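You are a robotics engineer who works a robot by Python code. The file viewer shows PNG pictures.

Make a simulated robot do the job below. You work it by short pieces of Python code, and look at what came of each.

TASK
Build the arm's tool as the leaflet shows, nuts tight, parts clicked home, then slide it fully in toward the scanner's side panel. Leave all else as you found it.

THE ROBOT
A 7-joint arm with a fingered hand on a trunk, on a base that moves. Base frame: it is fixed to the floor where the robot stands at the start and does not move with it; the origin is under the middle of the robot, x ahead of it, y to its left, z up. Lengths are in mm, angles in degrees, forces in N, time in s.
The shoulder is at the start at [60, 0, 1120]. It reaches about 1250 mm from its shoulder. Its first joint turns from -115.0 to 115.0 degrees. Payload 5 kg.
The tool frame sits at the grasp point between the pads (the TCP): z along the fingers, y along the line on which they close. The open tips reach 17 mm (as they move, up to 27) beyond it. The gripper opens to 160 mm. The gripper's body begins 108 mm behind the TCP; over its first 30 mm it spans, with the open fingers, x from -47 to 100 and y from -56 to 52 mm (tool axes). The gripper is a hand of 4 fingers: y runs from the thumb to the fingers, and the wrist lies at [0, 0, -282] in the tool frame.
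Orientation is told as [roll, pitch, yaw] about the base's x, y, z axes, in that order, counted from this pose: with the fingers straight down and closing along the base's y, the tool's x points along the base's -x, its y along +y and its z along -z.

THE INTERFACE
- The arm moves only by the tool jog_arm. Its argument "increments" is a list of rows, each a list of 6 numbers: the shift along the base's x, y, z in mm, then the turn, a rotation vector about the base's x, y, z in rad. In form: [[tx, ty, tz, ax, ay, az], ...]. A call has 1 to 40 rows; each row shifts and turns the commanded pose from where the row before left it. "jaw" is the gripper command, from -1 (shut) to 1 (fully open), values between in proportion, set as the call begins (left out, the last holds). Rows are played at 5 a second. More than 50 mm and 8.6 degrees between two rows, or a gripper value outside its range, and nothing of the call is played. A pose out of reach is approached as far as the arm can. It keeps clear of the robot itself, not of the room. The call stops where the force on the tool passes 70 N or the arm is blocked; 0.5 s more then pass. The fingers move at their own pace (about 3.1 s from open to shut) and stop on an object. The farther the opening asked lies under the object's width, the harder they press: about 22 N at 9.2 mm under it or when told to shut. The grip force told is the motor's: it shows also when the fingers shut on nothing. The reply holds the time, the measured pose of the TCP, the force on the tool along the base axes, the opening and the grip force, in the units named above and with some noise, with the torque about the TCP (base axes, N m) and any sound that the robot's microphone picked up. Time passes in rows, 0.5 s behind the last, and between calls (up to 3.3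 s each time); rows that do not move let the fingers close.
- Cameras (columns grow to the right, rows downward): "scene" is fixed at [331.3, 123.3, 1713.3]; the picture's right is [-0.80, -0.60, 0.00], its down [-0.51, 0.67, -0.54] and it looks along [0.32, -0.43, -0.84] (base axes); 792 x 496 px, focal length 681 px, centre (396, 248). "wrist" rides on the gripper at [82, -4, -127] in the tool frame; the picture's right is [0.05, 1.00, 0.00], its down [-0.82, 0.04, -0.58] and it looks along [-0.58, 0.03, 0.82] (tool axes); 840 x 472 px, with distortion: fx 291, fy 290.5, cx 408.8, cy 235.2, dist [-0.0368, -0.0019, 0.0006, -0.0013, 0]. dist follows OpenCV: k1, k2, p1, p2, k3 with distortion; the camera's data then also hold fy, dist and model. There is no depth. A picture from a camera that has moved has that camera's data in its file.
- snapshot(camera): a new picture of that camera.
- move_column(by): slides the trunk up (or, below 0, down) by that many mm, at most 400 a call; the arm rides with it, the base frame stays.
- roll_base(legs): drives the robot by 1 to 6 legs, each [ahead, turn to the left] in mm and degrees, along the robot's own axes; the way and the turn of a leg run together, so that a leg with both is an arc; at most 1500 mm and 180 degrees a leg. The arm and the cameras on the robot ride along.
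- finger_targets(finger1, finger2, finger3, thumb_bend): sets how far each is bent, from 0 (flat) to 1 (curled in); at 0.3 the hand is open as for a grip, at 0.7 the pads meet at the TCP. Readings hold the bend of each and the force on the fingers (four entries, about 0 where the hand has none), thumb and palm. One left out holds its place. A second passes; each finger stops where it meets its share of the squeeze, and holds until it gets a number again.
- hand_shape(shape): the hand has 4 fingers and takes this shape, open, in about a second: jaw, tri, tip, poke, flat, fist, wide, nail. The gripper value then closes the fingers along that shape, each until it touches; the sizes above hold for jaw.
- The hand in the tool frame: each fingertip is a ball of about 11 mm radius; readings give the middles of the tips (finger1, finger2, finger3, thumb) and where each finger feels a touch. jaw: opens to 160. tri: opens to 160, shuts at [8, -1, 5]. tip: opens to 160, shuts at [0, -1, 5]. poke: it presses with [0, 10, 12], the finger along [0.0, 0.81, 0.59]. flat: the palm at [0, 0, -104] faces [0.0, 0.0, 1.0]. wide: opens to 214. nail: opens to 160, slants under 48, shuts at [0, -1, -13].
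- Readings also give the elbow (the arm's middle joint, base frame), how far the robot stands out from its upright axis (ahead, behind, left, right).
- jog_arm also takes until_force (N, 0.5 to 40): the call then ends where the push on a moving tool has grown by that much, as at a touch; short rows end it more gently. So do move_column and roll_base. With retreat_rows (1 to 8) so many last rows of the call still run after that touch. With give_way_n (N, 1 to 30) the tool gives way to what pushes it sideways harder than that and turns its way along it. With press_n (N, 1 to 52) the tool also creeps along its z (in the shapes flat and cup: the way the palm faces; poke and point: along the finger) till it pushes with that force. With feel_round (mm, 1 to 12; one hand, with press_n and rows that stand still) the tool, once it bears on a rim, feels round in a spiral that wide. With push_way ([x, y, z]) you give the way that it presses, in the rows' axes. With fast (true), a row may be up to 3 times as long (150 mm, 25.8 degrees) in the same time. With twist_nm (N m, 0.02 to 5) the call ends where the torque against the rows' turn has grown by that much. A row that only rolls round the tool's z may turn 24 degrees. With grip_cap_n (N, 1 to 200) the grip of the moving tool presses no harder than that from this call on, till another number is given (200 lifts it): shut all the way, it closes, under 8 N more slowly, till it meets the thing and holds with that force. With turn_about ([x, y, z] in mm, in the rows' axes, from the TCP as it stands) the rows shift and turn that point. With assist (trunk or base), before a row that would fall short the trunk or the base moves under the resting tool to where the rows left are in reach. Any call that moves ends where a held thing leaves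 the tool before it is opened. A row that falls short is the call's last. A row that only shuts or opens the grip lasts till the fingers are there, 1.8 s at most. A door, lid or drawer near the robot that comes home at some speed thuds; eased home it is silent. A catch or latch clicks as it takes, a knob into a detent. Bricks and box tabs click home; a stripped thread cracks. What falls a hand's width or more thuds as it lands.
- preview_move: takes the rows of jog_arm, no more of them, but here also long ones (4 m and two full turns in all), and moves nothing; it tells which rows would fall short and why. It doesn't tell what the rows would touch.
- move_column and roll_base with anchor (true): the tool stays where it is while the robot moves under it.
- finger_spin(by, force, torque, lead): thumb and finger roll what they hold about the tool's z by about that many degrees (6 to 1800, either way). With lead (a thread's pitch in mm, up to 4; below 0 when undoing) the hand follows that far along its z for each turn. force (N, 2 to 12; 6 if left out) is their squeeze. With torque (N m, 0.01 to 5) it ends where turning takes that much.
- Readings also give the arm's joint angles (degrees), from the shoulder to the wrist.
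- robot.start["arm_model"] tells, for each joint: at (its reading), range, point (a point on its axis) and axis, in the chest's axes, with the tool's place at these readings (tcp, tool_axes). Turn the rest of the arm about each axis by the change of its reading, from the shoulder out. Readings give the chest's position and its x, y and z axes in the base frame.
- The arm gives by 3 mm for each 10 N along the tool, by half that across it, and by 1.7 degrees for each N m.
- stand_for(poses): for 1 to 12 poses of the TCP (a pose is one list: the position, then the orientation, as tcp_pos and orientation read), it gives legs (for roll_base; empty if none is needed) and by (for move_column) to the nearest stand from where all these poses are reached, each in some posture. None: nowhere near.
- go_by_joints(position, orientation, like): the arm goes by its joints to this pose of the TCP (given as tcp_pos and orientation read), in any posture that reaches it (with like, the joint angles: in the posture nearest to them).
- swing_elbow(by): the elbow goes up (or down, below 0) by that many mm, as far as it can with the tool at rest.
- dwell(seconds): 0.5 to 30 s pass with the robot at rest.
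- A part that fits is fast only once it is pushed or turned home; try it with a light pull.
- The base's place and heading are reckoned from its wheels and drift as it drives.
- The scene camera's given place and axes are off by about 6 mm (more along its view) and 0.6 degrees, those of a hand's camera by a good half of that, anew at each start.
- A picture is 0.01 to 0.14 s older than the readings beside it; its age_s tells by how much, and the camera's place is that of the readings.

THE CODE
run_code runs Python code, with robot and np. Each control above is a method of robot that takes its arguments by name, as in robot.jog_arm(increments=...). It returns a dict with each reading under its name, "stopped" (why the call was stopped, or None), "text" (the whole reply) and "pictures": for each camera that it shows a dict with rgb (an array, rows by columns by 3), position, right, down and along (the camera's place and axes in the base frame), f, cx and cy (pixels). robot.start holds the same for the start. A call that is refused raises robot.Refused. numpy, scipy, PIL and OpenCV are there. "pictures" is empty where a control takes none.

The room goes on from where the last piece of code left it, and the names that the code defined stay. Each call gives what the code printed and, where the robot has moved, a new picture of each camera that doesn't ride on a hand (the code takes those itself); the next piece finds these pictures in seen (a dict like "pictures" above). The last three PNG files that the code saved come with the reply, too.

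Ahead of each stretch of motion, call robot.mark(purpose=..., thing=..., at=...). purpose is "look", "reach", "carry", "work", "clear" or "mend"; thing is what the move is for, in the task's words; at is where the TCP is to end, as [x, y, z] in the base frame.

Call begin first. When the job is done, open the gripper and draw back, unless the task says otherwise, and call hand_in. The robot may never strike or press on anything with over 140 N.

Request:
begin()

```text
The code runs in /workdir/runs/start0.
clock: 0.0
tcp_pos: [287.0, -570.7, 1068.6]
orientation: [0.1, -0.1, 0.0]
force: [0.4, -0.1, -0.1]
torque: [-0.01, -0.03, -0.02]
gripper_width: 159.9
grip_force: 0.1
shape: jaw
bend: [0.3, 0.3, 0.3, 0.3]
finger forces: [0.0, 0.0, 0.0, 0.0, 0.2, 0.0]
fingertips: [[30.0, 89.5, 6.7], [0.3, 90.4, 6.9], [-30.2, 90.0, 7.1], [0.5, -91.7, 2.8]]
joint angles: [86.5, 21.0, 22.5, 104.7, -9.4, 56.1, -150.1]
elbow: [88.9, -216.5, 1570.6]
trunk travel left (down, up): [-475.0, 515.0]
robot x, y, heading: [-1.4, 0.7, -0.1]
stands out: [350.0, 310.0, 350.0, 679.0]
chest position: [0.1, -1.2, 1120.9]
chest axes: [[1.0, 0.0, 0.0], [0.0, 1.0, 0.0002], [0.0, -0.0002, 1.0]]
at 0 s; pictures: scene
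```

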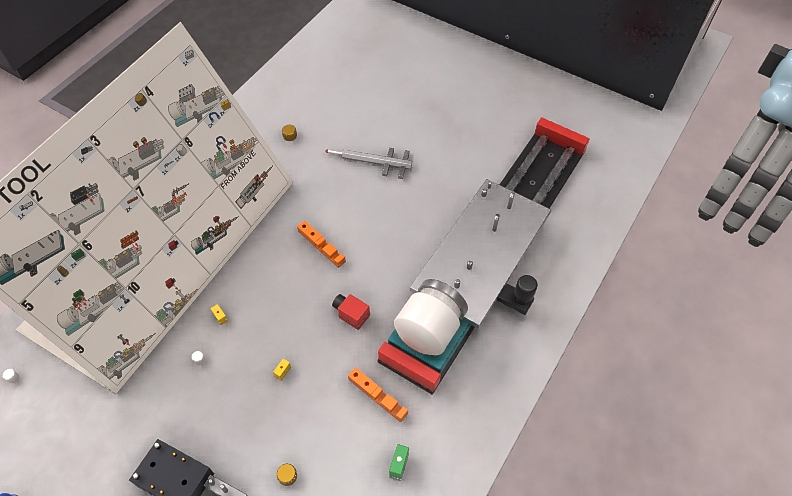

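```python
import numpy as np, cv2
from PIL import Image
print(robot.start.keys())
print(robot.start['arm_model'])
p=robot.start['pictures']['scene']
print({k:v for k,v in p.items() if k!='rgb'})
Image.fromarray(p['rgb']).resize((1584*1,992*1),Image.LANCZOS).save('s0.png')
r=robot.snapshot(camera='wrist')
w=r['pictures']['wrist']
print({k:v for k,v in w.items() if k!='rgb'})
Image.fromarray(w['rgb']).resize((1680,944),Image.LANCZOS).save('w0.png')
Image.fromarray(p['rgb'][10:410,0:310]).resize((1240,1600),Image.LANCZOS).save('l0.png')
```

```text
dict_keys(['stopped', 'text', 'clock', 'tcp_pos', 'orientation', 'force', 'torque', 'gripper_width', 'grip_force', 'shape', 'bend', 'finger forces', 'fingertips', 'joint angles', 'elbow', 'trunk travel left (down, up)', 'robot x, y, heading', 'stands out', 'chest position', 'chest axes', 'pictures', 'arm_model'])
{'at': [86.46, 21.0, 22.46, 104.7, -9.41, 56.09, -150.08], 'range': [[-112.0, 112.0], [-18.0, 155.0], [-147.0, 147.0], [2.0, 147.0], [-164.0, 164.0], [-115.0, 115.0], [-172.0, 172.0]], 'point': [[60.0, 0.2, -99.9], [60.0, 0.2, 0.1], [63.3, -53.4, 139.9], [89.8, -214.5, 451.8], [156.6, -344.7, 405.0], [286.6, -570.1, 230.4], [286.7, -570.1, 160.4]], 'axis': [[0.0, -0.0002, -1.0], [0.9981, 0.0618, 0.0], [0.0221, -0.3576, 0.9336], [0.9004, 0.4131, 0.1369], [0.4147, -0.7194, -0.5573], [0.8667, 0.4988, 0.0012], [0.0014, -0.0001, -1.0]], 'slides': [False, False, False, False, False, False, False], 'tcp': [287.0, -570.2, -51.3], 'tool_axes': [[-1.0, 0.0, -0.0014], [0.0, 1.0, -0.0001], [0.0014, -0.0001, -1.0]]}
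{'position': array([ 331.3,  123.3, 1713.3]), 'right': array([-0.7988, -0.6016,  0.    ]), 'down': array([-0.5063,  0.6724, -0.54  ]), 'along': array([ 0.3248, -0.4313, -0.8417]), 'f': 681.4, 'cx': 396.0, 'cy': 248.0, 'age_s': 0.032}
{'position': array([ 204.6, -575.7, 1196.7]), 'right': array([-5.230e-02,  9.987e-01,  5.000e-04]), 'down': array([0.8134, 0.0424, 0.5802]), 'along': array([ 0.5793,  0.0308, -0.8145]), 'f': 291.0, 'cx': 408.8, 'cy': 235.2, 'fy': 290.5, 'dist': array([-0.0368, -0.0019,  0.0006, -0.0013,  0.    ]), 'model': 'radial', 'age_s': 0.033}
at 0 s; pictures: s0.png, w0.png, l0.png
```

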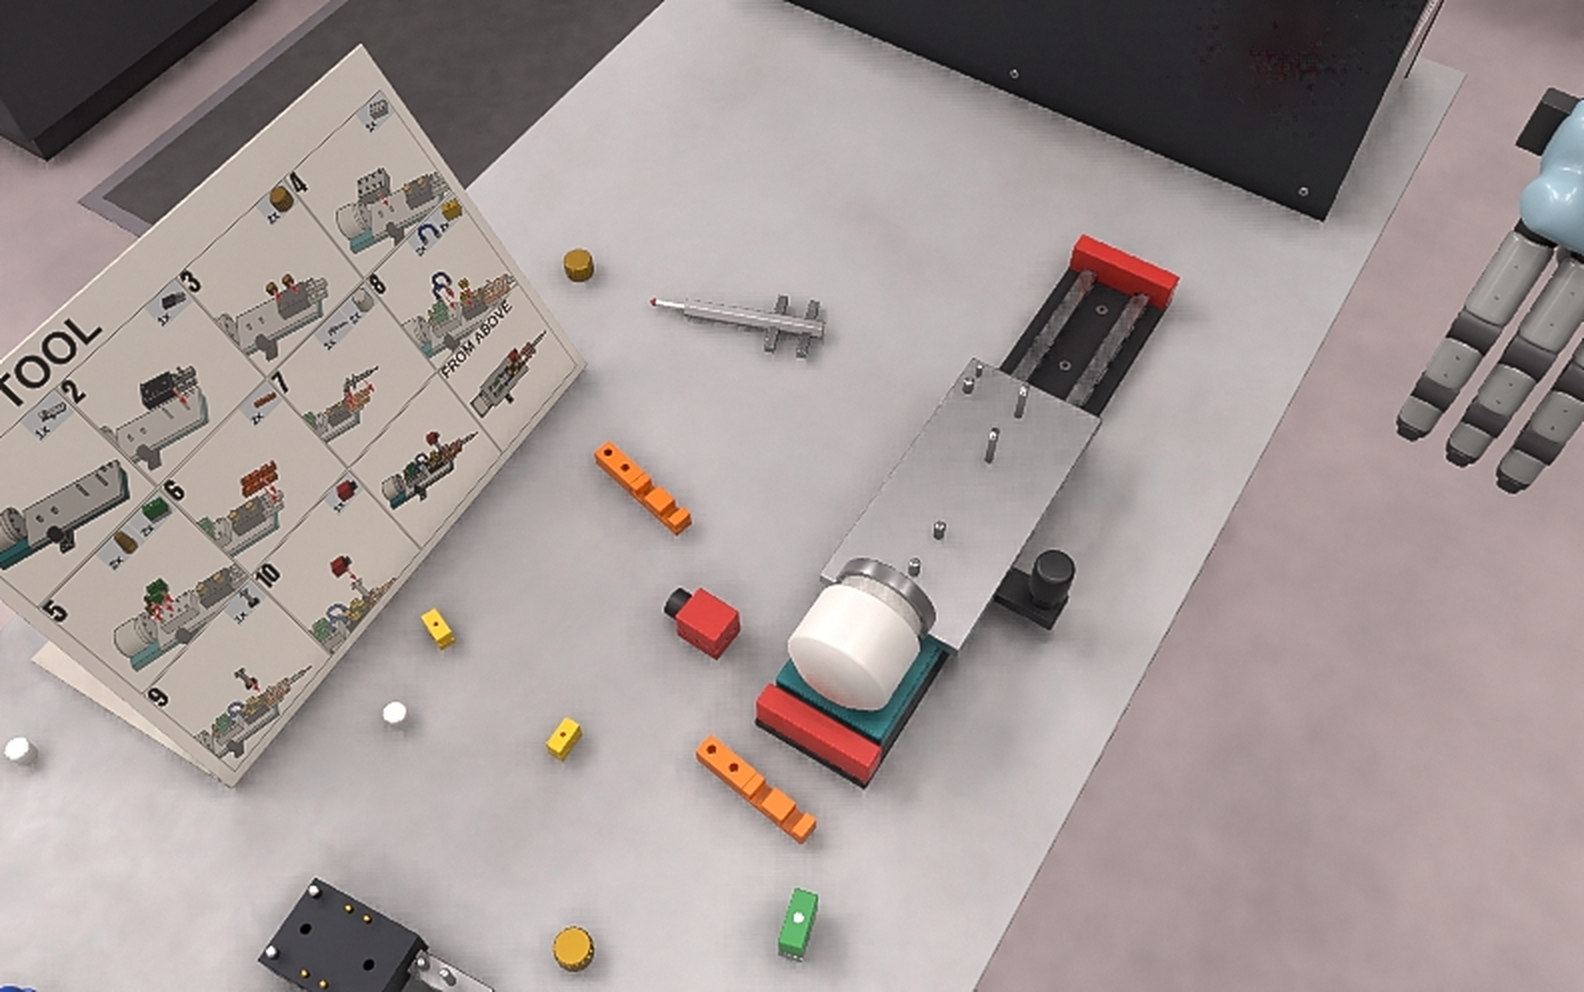

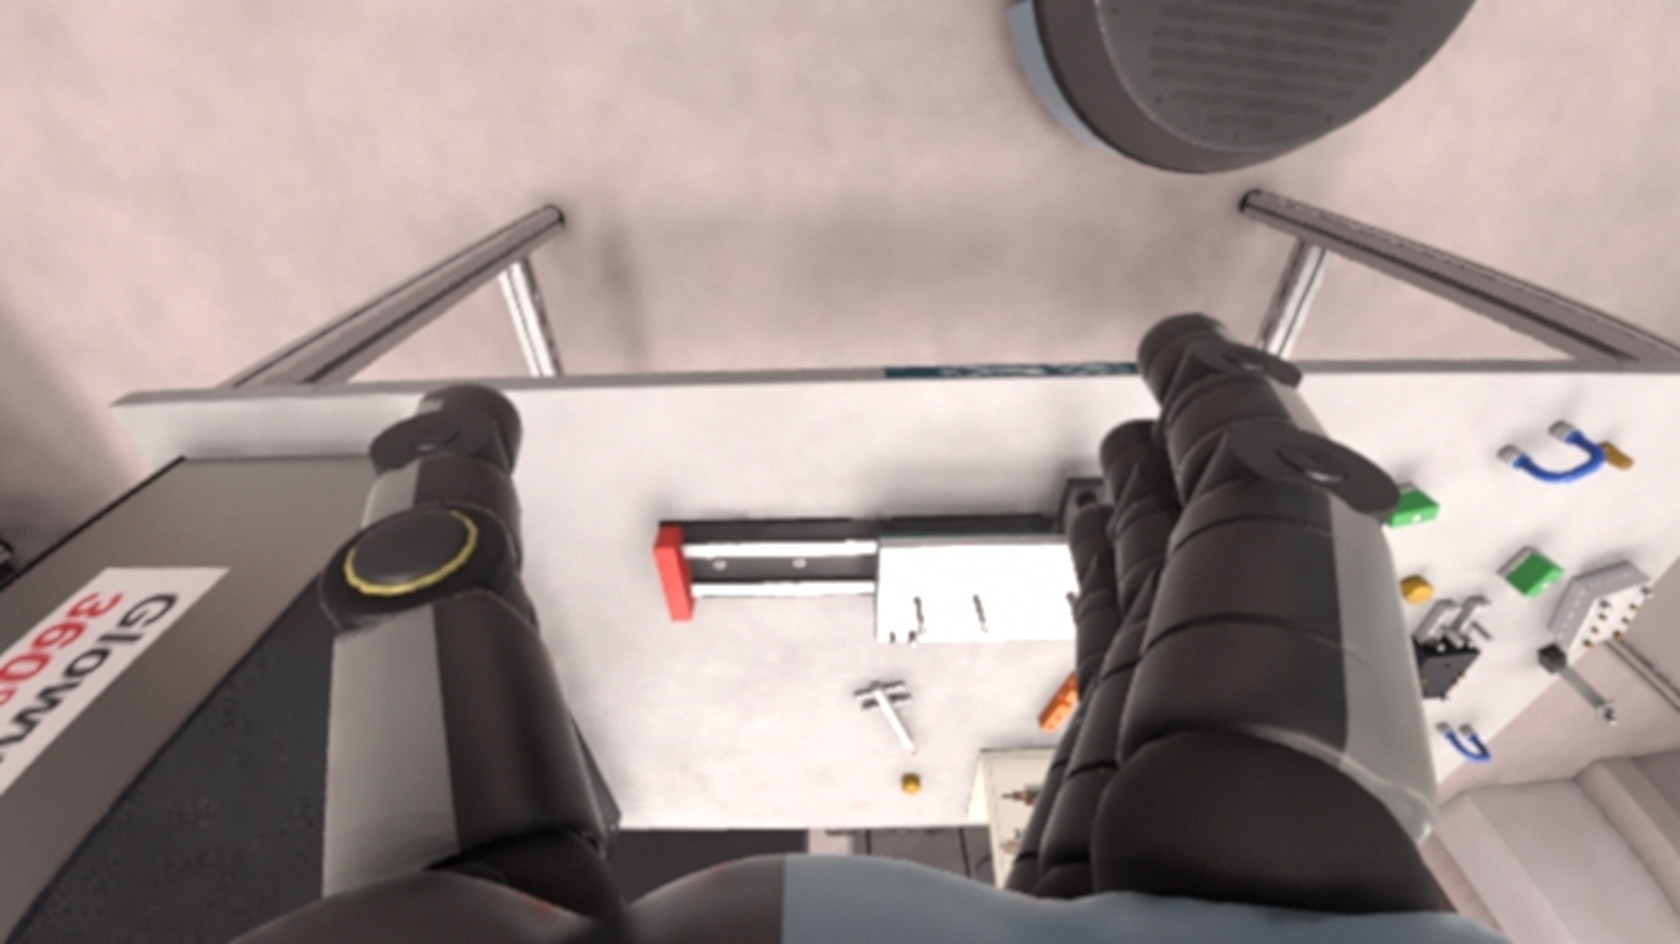

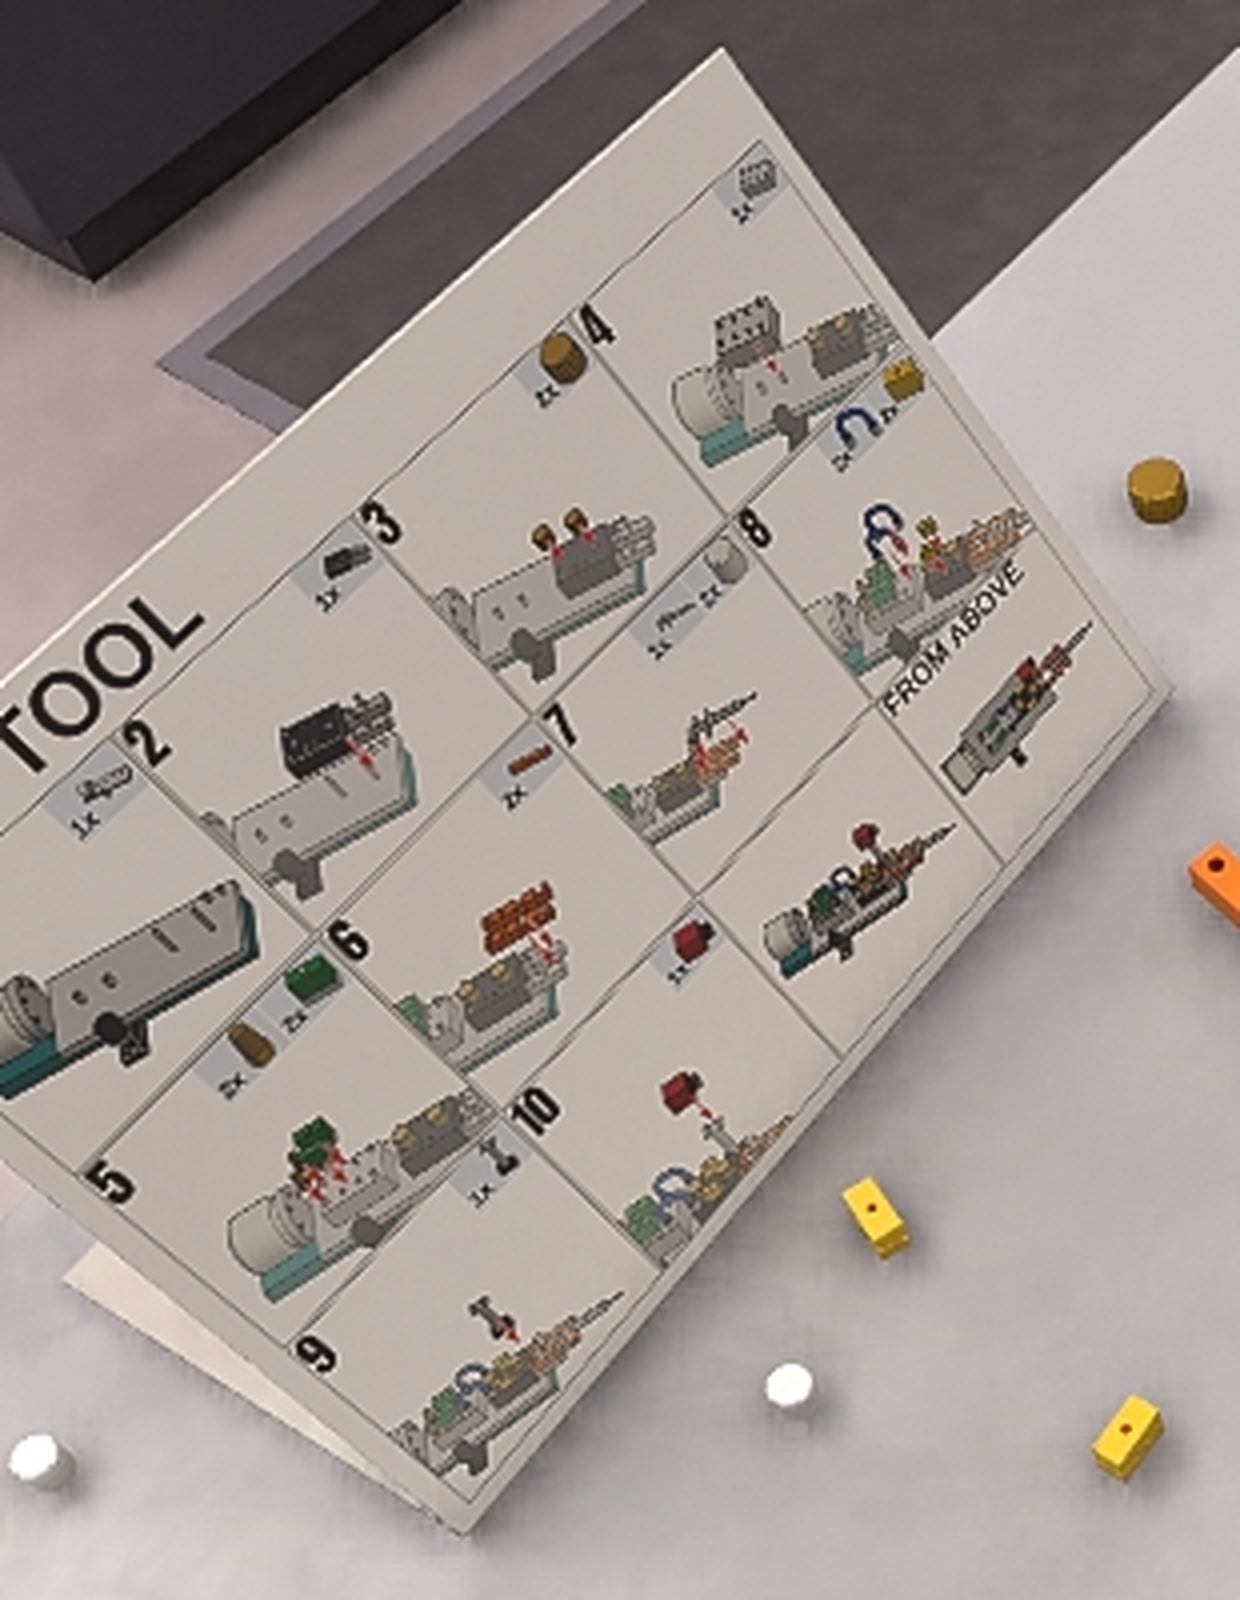

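```python
import pickle, os
from scipy.spatial.transform import Rotation as Rot
np.set_printoptions(precision=2,suppress=True,linewidth=160)
def snap(cam='wrist',n=4):
    ims=[];ps=[]
    for i in range(n):
        r=robot.snapshot(camera=cam); p=r['pictures'][cam]; ims.append(p['rgb'].astype(np.float32)); ps.append(p)
    q=dict(ps[-1]); q['rgb']=np.mean(ims,0)
    for k in ['position','right','down','along']:
        q[k]=np.mean([p[k] for p in ps],0)
    q['r']={k:v for k,v in r.items() if k not in('pictures','text')}
    return q
def Kd(p):
    K=np.array([[p['f'],0,p['cx']],[0,p.get('fy',p['f']),p['cy']],[0,0,1.]])
    d=np.array(p.get('dist',np.zeros(5)),float)
    return K,d
def Rc(p):
    M=np.array([p['right'],p['down'],p['along']]).T
    u,s,vt=np.linalg.svd(M); return u@vt
def ray(p,uv):
    K,d=Kd(p)
    n=cv2.undistortPoints(np.array([[uv]],float),K,d)[0,0]
    v=Rc(p)@np.array([n[0],n[1],1.]); return np.array(p['position'],float),v/np.linalg.norm(v)
def onz(p,uv,z):
    o,v=ray(p,uv); return o+v*(z-o[2])/v[2]
def proj(p,X):
    X=np.atleast_2d(np.array(X,float)); K,d=Kd(p)
    Xc=(X-p['position'])@Rc(p)
    return cv2.projectPoints(Xc,np.zeros(3),np.zeros(3),K,d)[0][:,0]
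def tri(obs):
    A=np.zeros((3,3));b=np.zeros(3);rs=[]
    for p,uv in obs:
        o,v=ray(p,uv);M=np.eye(3)-np.outer(v,v);A+=M;b+=M@o;rs.append((o,M))
    X=np.linalg.solve(A,b)
    return X,[round(float(np.linalg.norm(M@(X-o))),2) for o,M in rs]
def crop(p,x0,y0,x1,y1,s=4,name='c.png',grid=True,gamma=1.0,rot=False):
    im=p['rgb'] if isinstance(p,dict) else p
    im=np.clip(im,0,255).astype(np.float32)
    im=255*(im/255)**gamma
    W=int((x1-x0)*s);H=int((y1-y0)*s)
    M=np.array([[1/s,0,x0],[0,1/s,y0]],float)
    out=cv2.warpAffine(im,M,(W,H),flags=cv2.INTER_CUBIC|cv2.WARP_INVERSE_MAP)
    out=np.clip(out,0,255).astype(np.uint8).copy()
    if grid:
        st=10 if s>=5 else (20 if s>=3 else 50)
        for x in range(int(np.ceil(x0/st)*st),int(x1),st):
            X=int(round((x-x0)*s)); cv2.line(out,(X,0),(X,8),(255,0,0),1); cv2.putText(out,str(x),(X-12,20),0,0.4,(255,0,0),1)
        for y in range(int(np.ceil(y0/st)*st),int(y1),st):
            Y=int(round((y-y0)*s)); cv2.line(out,(0,Y),(8,Y),(255,0,0),1); cv2.putText(out,str(y),(10,Y+4),0,0.4,(255,0,0),1)
    if rot: out=out[::-1,::-1]
    if name: Image.fromarray(out).save(name)
    return out
S0=snap('scene',16); W0=snap('wrist',8)
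print(S0['r']['clock'])
print(tri([(S0,(289.5,132.5)),(W0,(455,391.5))]))
print(tri([(S0,(326.5,151)),(W0,(456.5,376))]))
print(tri([(S0,(551,155)),(W0,(360,282))]))
print(tri([(S0,(532.5,183)),(W0,(399.5,281.5))]))
print(tri([(S0,(732.5,37)),(W0,(56,202))]))
# rectify leaflet
src=np.float32([[180.5,22],[292.7,183],[116.5,393]])
crop(S0,380,100,620,410,4,'c.png')
crop(W0,680,180,840,400,6,'c2.png')
```

```text
Traceback (most recent call last):
  File "code2", line 55, in <module>
    print(S0['r']['clock'])
          ~~~~~~~^^^^^^^^^
KeyError: 'clock'
at 0 s; pictures: none, as the robot has not moved
```

```python
print(S0['r'])
print(tri([(S0,(289.5,132.5)),(W0,(455,391.5))]))
print(tri([(S0,(326.5,151)),(W0,(456.5,376))]))
print(tri([(S0,(551,155)),(W0,(360,282))]))
print(tri([(S0,(532.5,183)),(W0,(399.5,281.5))]))
print(tri([(S0,(732.5,37)),(W0,(56,202))]))
crop(S0,380,100,620,410,4,'c.png')
crop(W0,680,180,840,400,6,'c2.png')
crop(S0,0,380,300,496,5,'c3.png')
```

```text
{'stopped': None, 'taken': ''}
(array([ 968.6 , -413.78,  820.72]), [0.14, 0.14])
(array([ 890.69, -421.32,  820.16]), [0.83, 0.83])
(array([ 577.87, -642.98,  822.07]), [0.42, 0.42])
(array([ 572.32, -572.3 ,  822.09]), [0.89, 0.89])
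(array([  449.13, -1142.4 ,   800.81]), [0.81, 0.81])
at 0 s; pictures: c.png, c2.png, c3.png
```

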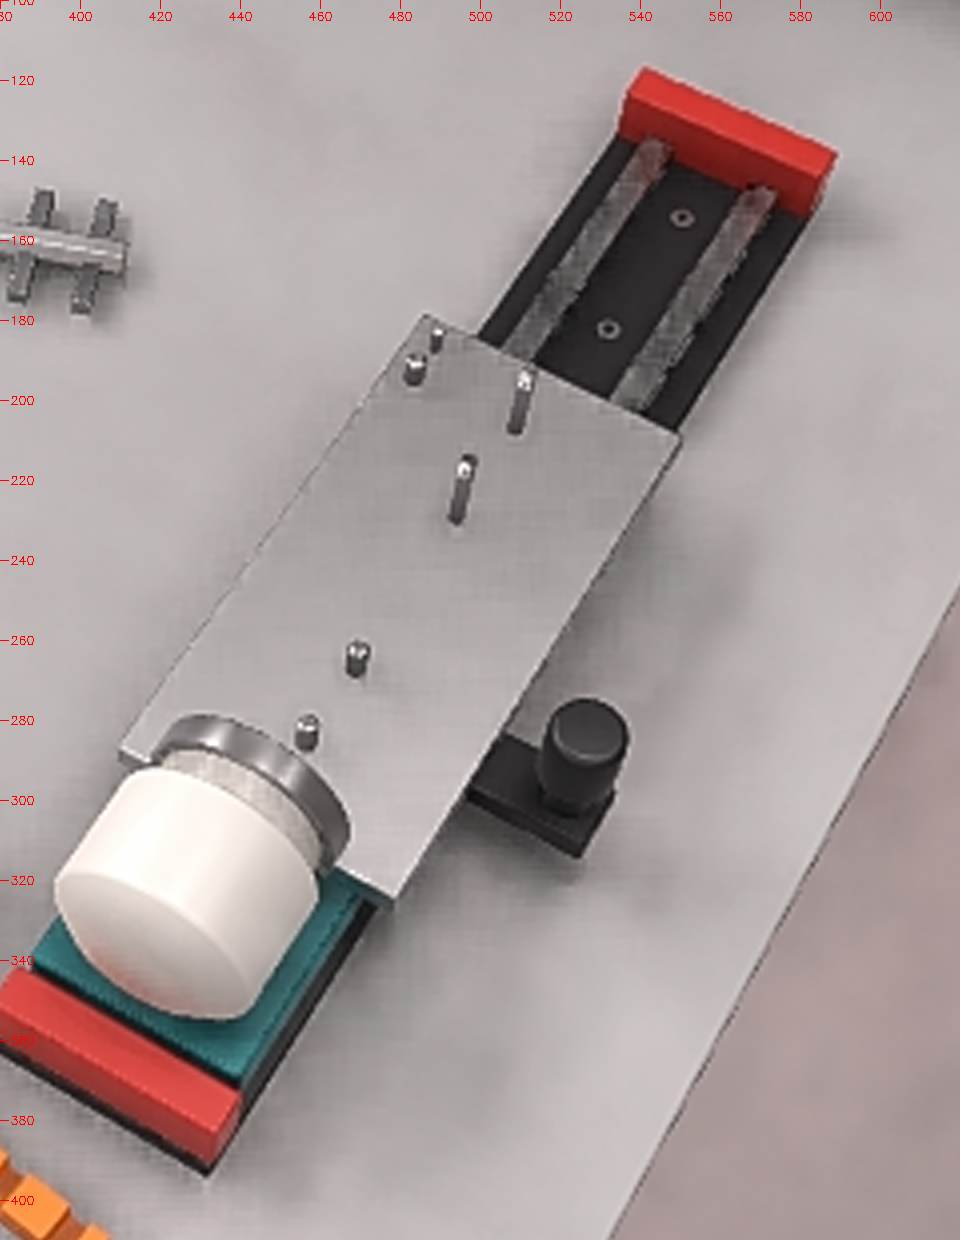

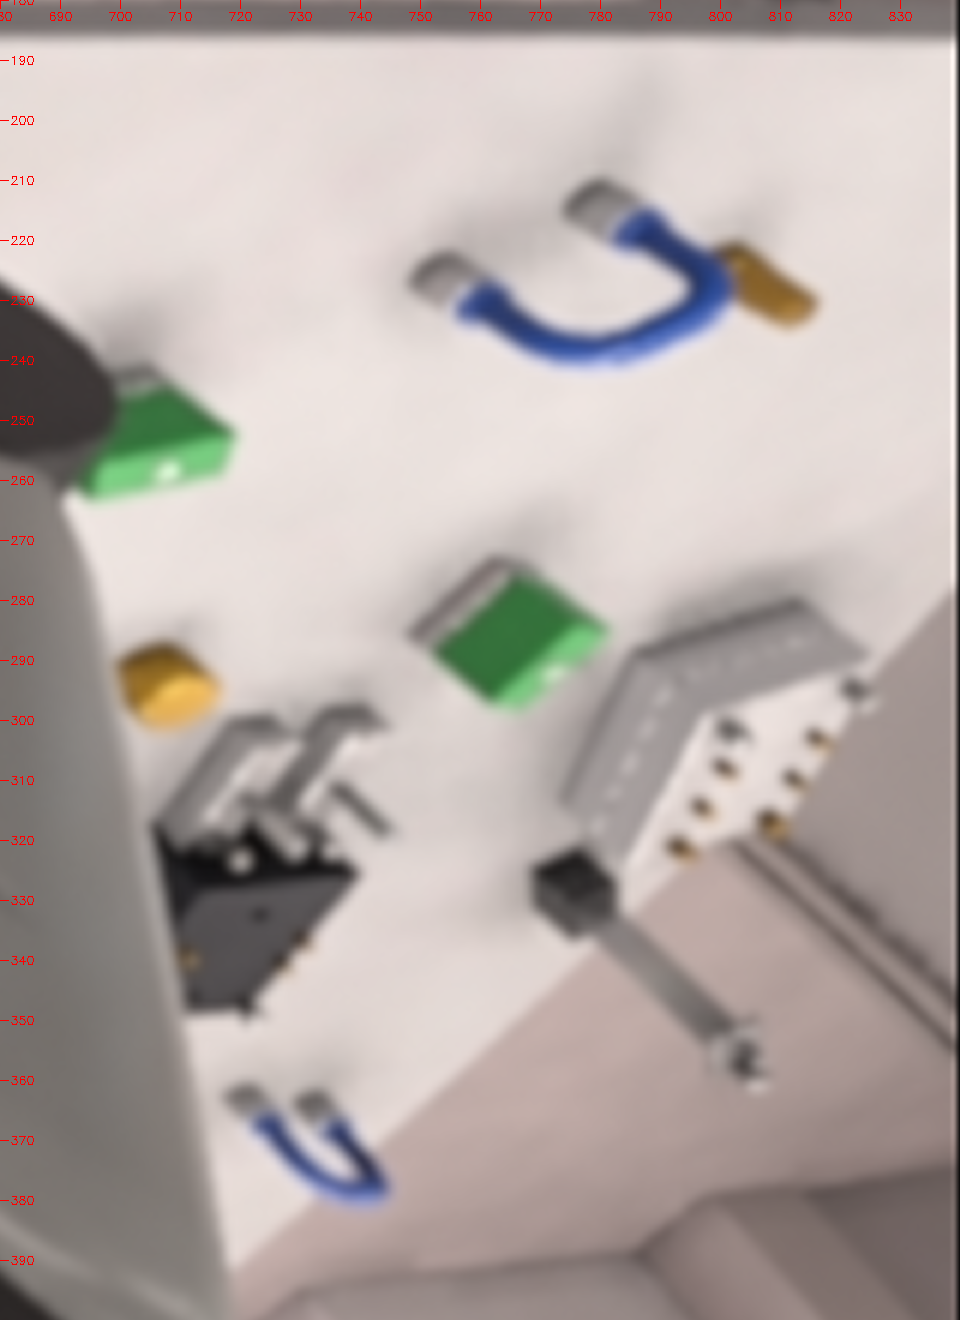

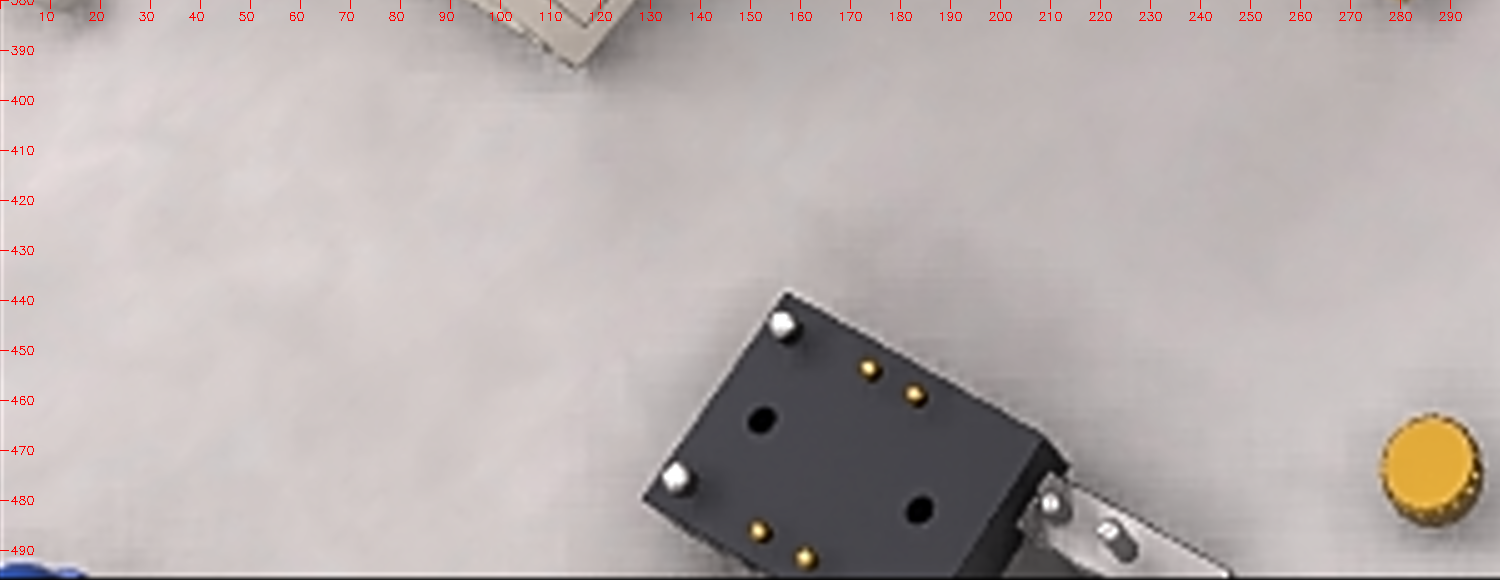

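```python
ZT=808
def ortho(p,z,x0,x1,y0,y1,s=1.0,name='o.png',gamma=1.0,st=None):
    # image: up = +x, left=+y
    W=int((y1-y0)*s);H=int((x1-x0)*s)
    Y,X=np.meshgrid(y1-np.arange(W)/s,x1-np.arange(H)/s)
    P=np.stack([X.ravel(),Y.ravel(),np.full(X.size,z)],1)
    Xc=(P-p['position'])@Rc(p); K,d=Kd(p)
    zz=np.maximum(Xc[:,2],1e-3);a=Xc[:,0]/zz;b=Xc[:,1]/zz;r2=a*a+b*b
    k=1+d[0]*r2+d[1]*r2*r2
    u=K[0,0]*(a*k+2*d[2]*a*b+d[3]*(r2+2*a*a))+K[0,2]; v=K[1,1]*(b*k+d[2]*(r2+2*b*b)+2*d[3]*a*b)+K[1,2]
    u[r2>4.5]=-9
    out=cv2.remap(np.float32(p['rgb']),np.float32(u.reshape(H,W)),np.float32(v.reshape(H,W)),cv2.INTER_CUBIC)
    out=(255*(np.clip(out,0,255)/255)**gamma).astype(np.uint8).copy()
    if st is None: st=100 if s<2 else (20 if s<5 else 10)
    for y in np.arange(np.ceil(y0/st)*st,y1,st):
        U=int(round((y1-y)*s)); cv2.line(out,(U,0),(U,10),(255,0,0),1); cv2.putText(out,str(int(y)),(U-14,22),0,0.4,(255,0,0),1)
    for x in np.arange(np.ceil(x0/st)*st,x1,st):
        V=int(round((x1-x)*s)); cv2.line(out,(0,V),(10,V),(255,0,0),1); cv2.putText(out,str(int(x)),(12,V+4),0,0.4,(255,0,0),1)
    if name: Image.fromarray(out).save(name)
    return out
ortho(S0,ZT+10,400,1200,-950,400,1.2,'o.png')
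ortho(W0,ZT+10,400,1200,-950,400,1.2,'o2.png')
BR=onz(S0,(292.7,183),ZT);BL=onz(S0,(116.5,393),ZT);print(BR,BL,np.linalg.norm(BR-BL))
o,v=ray(S0,(180.5,22));e=(BR-BL)/np.linalg.norm(BR-BL);t=((BR-o)@e)/(v@e);TR=o+t*v;print(TR,np.linalg.norm(TR-BR))
TL=TR+BL-BR
def rect(p,TL,TR,BL,W=1600,name='l.png',u0=0,u1=1,v0=0,v1=1,gamma=1):
    H=int(W*np.linalg.norm(BL-TL)*(v1-v0)/np.linalg.norm(TR-TL)/(u1-u0))
    a,b=np.meshgrid(np.linspace(u0,u1,W),np.linspace(v0,v1,H))
    P=TL+a.reshape(-1,1)*(TR-TL)+b.reshape(-1,1)*(BL-TL)
    uv=proj(p,P).reshape(H,W,2).astype(np.float32)
    out=cv2.remap(np.float32(p['rgb']),uv[...,0],uv[...,1],cv2.INTER_LANCZOS4)
    out=(255*(np.clip(out,0,255)/255)**gamma).astype(np.uint8)
    if name: Image.fromarray(out).save(name)
    return out
rect(S0,TL,TR,BL)
```

```text
[ 897.53 -339.86  808.  ] [846.84  84.03 808.  ] 426.9114322877609
[1046.59 -322.03 1077.46] 308.45727168325675
at 0 s; pictures: o.png, o2.png, l.png
```

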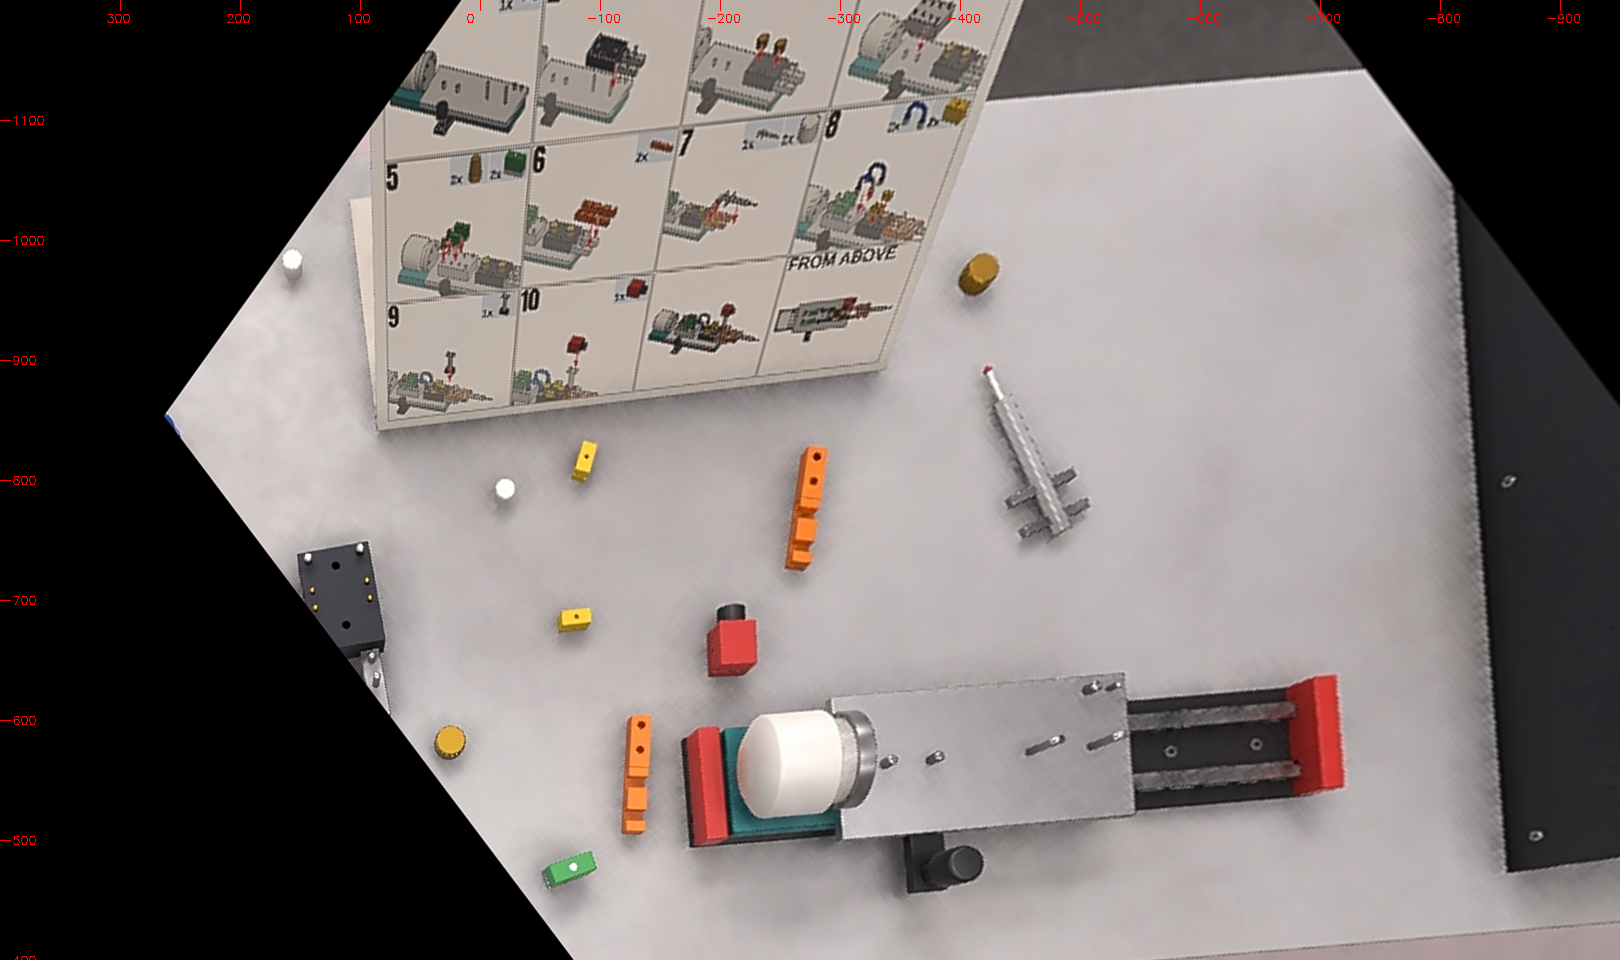

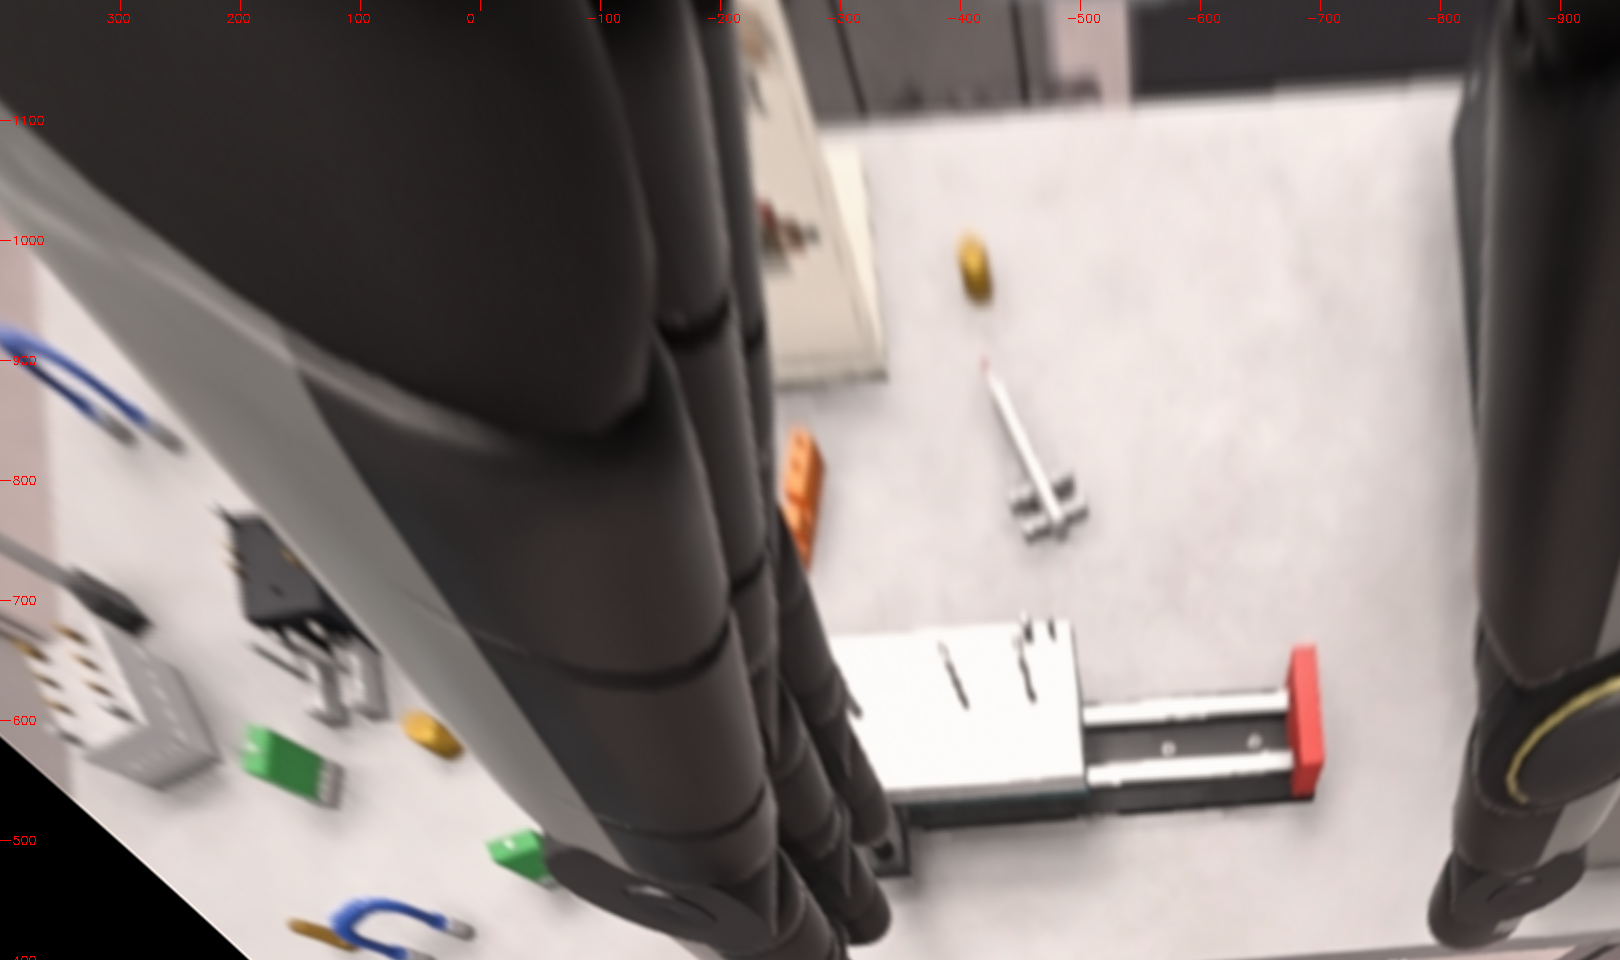

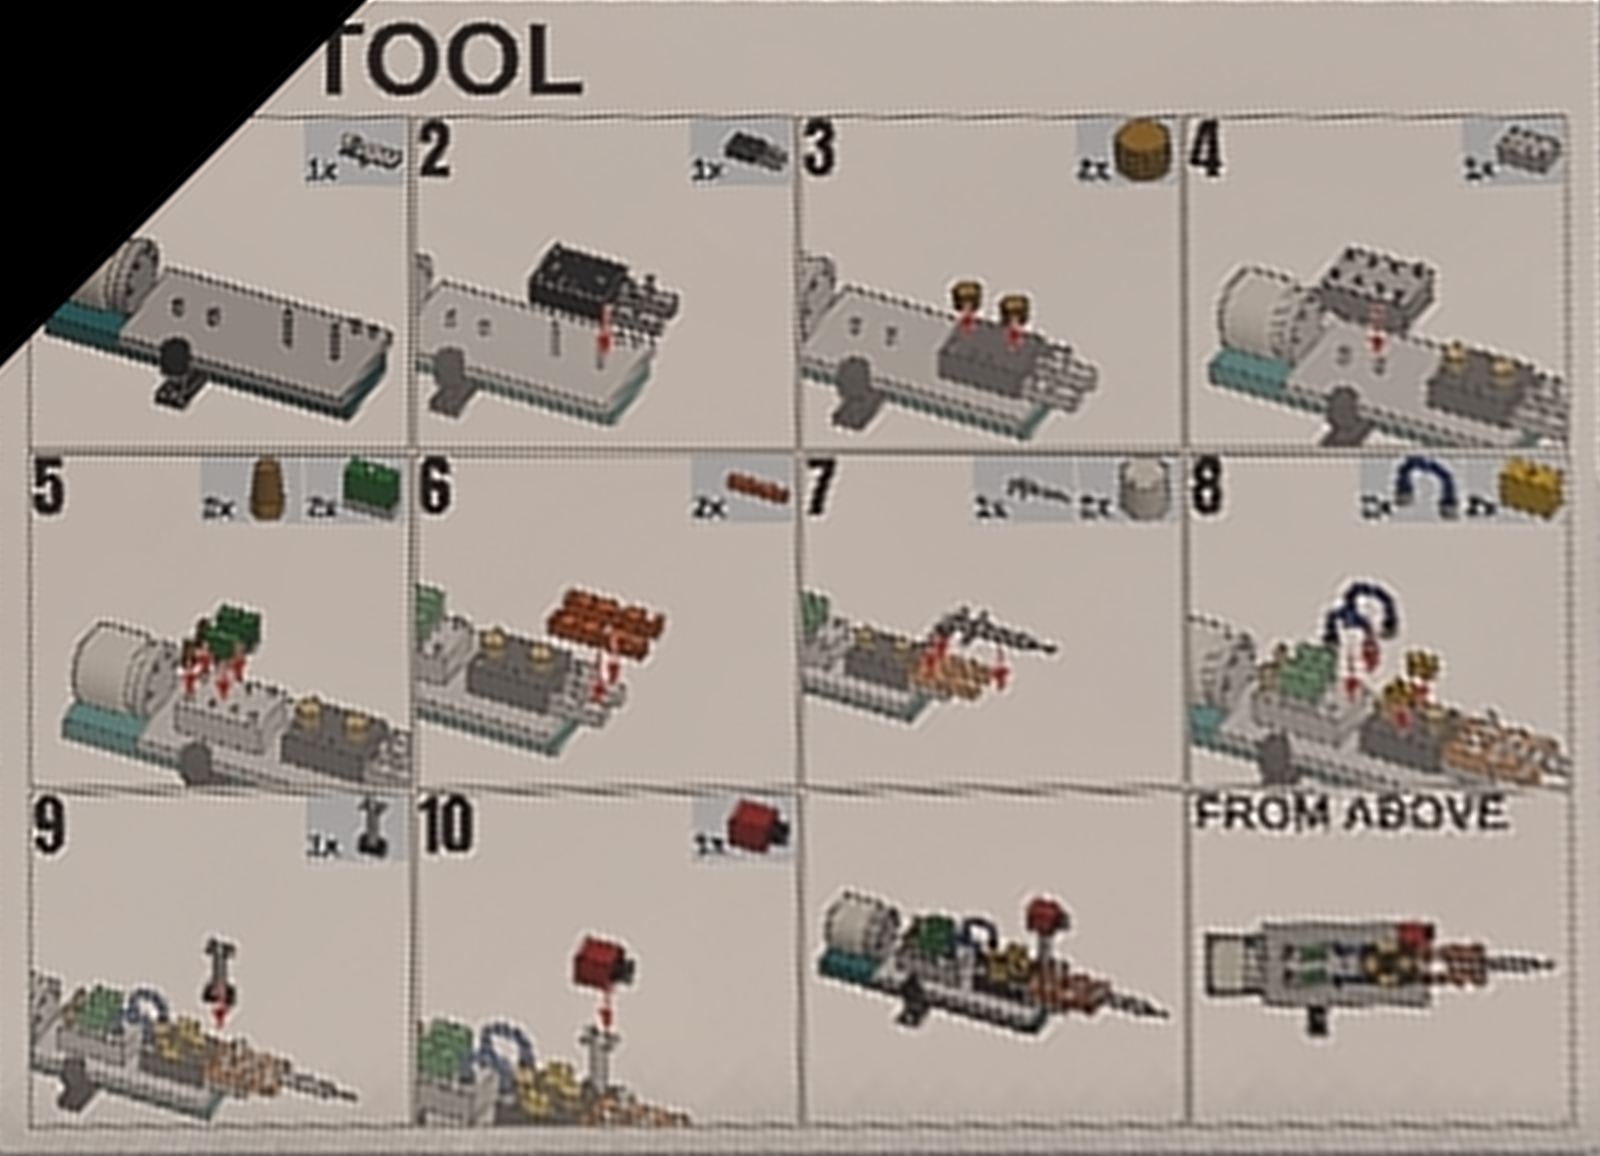

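```python
from scipy.spatial.transform import Slerp
R0=np.diag([-1.,1,-1])
def RR(roll=0,pitch=0,yaw=0): return Rot.from_euler('xyz',[roll,pitch,yaw],degrees=True).as_matrix()@R0
def eul(R): return Rot.from_matrix(R@R0.T).as_euler('xyz',degrees=True)
ST={'p':np.array(robot.start['tcp_pos'],float),'R':RR(0,0,0),'last':robot.start}
LOG=[]
def show(r,tag=''):
    ST['last']=r; LOG.append((tag,{k:v for k,v in r.items() if k!='pictures'}))
    print(tag,'t',r.get('clock'),'pos',r['tcp_pos'],'ori',r['orientation'],'F',r['force'],'T',r['torque'],'w',r['gripper_width'],'g',r['grip_force'],'stop',r['stopped'])
    known=('clock','tcp_pos','orientation','force:','torque','gripper_width','grip_force','shape','bend','finger forces','fingertips','joint angles','elbow','trunk travel','robot x','stands out','chest','at ')
    ex=[l for l in r['text'].split('\n') if l.strip() and not l.startswith(known)]
    if ex: print('   >>',' | '.join(ex))
def plan(wps,v=40,w=7.0,p0=None,Rs=None,blend=True,acc=14):
    # wps: list of (pos,R). returns rows along a rounded path with ease in/out
    P=[np.array(ST['p'] if p0 is None else p0,float)]+[np.array(a,float) for a,b in wps]
    Q=[ST['R'] if Rs is None else Rs]
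    for a,b in wps: Q.append(Q[-1] if b is None else b)
    L=[max(np.linalg.norm(P[i+1]-P[i])/v,np.degrees(Rot.from_matrix(Q[i+1]@Q[i].T).magnitude())/w,1e-4) for i in range(len(wps))]
    T=np.r_[0,np.cumsum(L)]; tot=T[-1]
    a=min(acc/v,1.0); sp=[]; 
    n=max(1,int(np.floor(tot)))
    while True:
        sp=np.minimum(1,np.minimum(np.arange(1,n+1),np.arange(n,0,-1))*a)
        if sp.sum()>=tot: break
        n+=1
    s=np.r_[0,np.cumsum(sp)]*tot/sp.sum(); s[-1]=tot
    P=np.array(P); pos=np.stack([np.interp(s,T,P[:,k]) for k in range(3)],1)
    if blend and len(wps)>1 and len(pos)>3:
        pos[1:-1]=0.2*pos[:-2]+0.6*pos[1:-1]+0.2*pos[2:]
    rs=Slerp(T,Rot.from_matrix(np.array(Q)))(np.clip(s,0,tot))
    rows=[list(map(float,np.r_[pos[i+1]-pos[i],(rs[i+1]*rs[i].inv()).as_rotvec()])) for i in range(n)]
    return rows,P[-1],Q[-1]
def sync(r):
    ST['p']=np.array(r['tcp_pos'],float); ST['R']=RR(*r['orientation'])
def go(wps,v=40,w=7.0,tag='go',hold=0,blend=True,**kw):
    rows,p,R=plan(wps,v,w,blend=blend)
    rows+= [[0.]*6]*hold
    for i in range(0,len(rows),40):
        r=robot.jog_arm(increments=rows[i:i+40],**kw); show(r,tag)
        if r['stopped']: sync(r); return r
    ST['p']=p;ST['R']=R
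    print('   err',np.array(r['tcp_pos'])-p,'q',r['joint angles'])
    return r
def prev(wps,v=40,w=7.0):
    rows,p,R=plan(wps,v,w)
    r=robot.preview_move(increments=rows[:40]); print(len(rows),r['text'])
wp=[((560,-440,975),RR(0,0,3))]
prev(wp)
robot.mark(purpose='look',thing="the tool's base plate, on the way to the leaflet",at=[560,-440,975])
r=go(wp)
W1=snap('wrist',12)
crop(W1,0,0,840,472,2,'w.png',rot=False)
print(W1['position'])
```

```text
10 every row is in reach
fingertips at the last pose, as now bent (base frame): [[525.0, -352.0, 968.0], [555.0, -350.0, 968.0], [585.0, -348.0, 968.0], [565.0, -532.0, 971.0]]
go t 2.5 pos [562.7, -439.4, 974.2] ori [0.1, 0.2, 3.1] F [-0.4, -0.1, -0.2] T [0.0, 0.02, -0.02] w 159.9 g 0.0 stop None
   >> joints allow a turn about the tool's z of: [350.0, -90.0]
   err [ 2.7  0.6 -0.8] q [58.5, 32.7, 23.3, 100.2, -16.1, 50.6, -121.2]
[ 480.9 -450.8 1102.9]
at 2 s; pictures: scene, w.png
```

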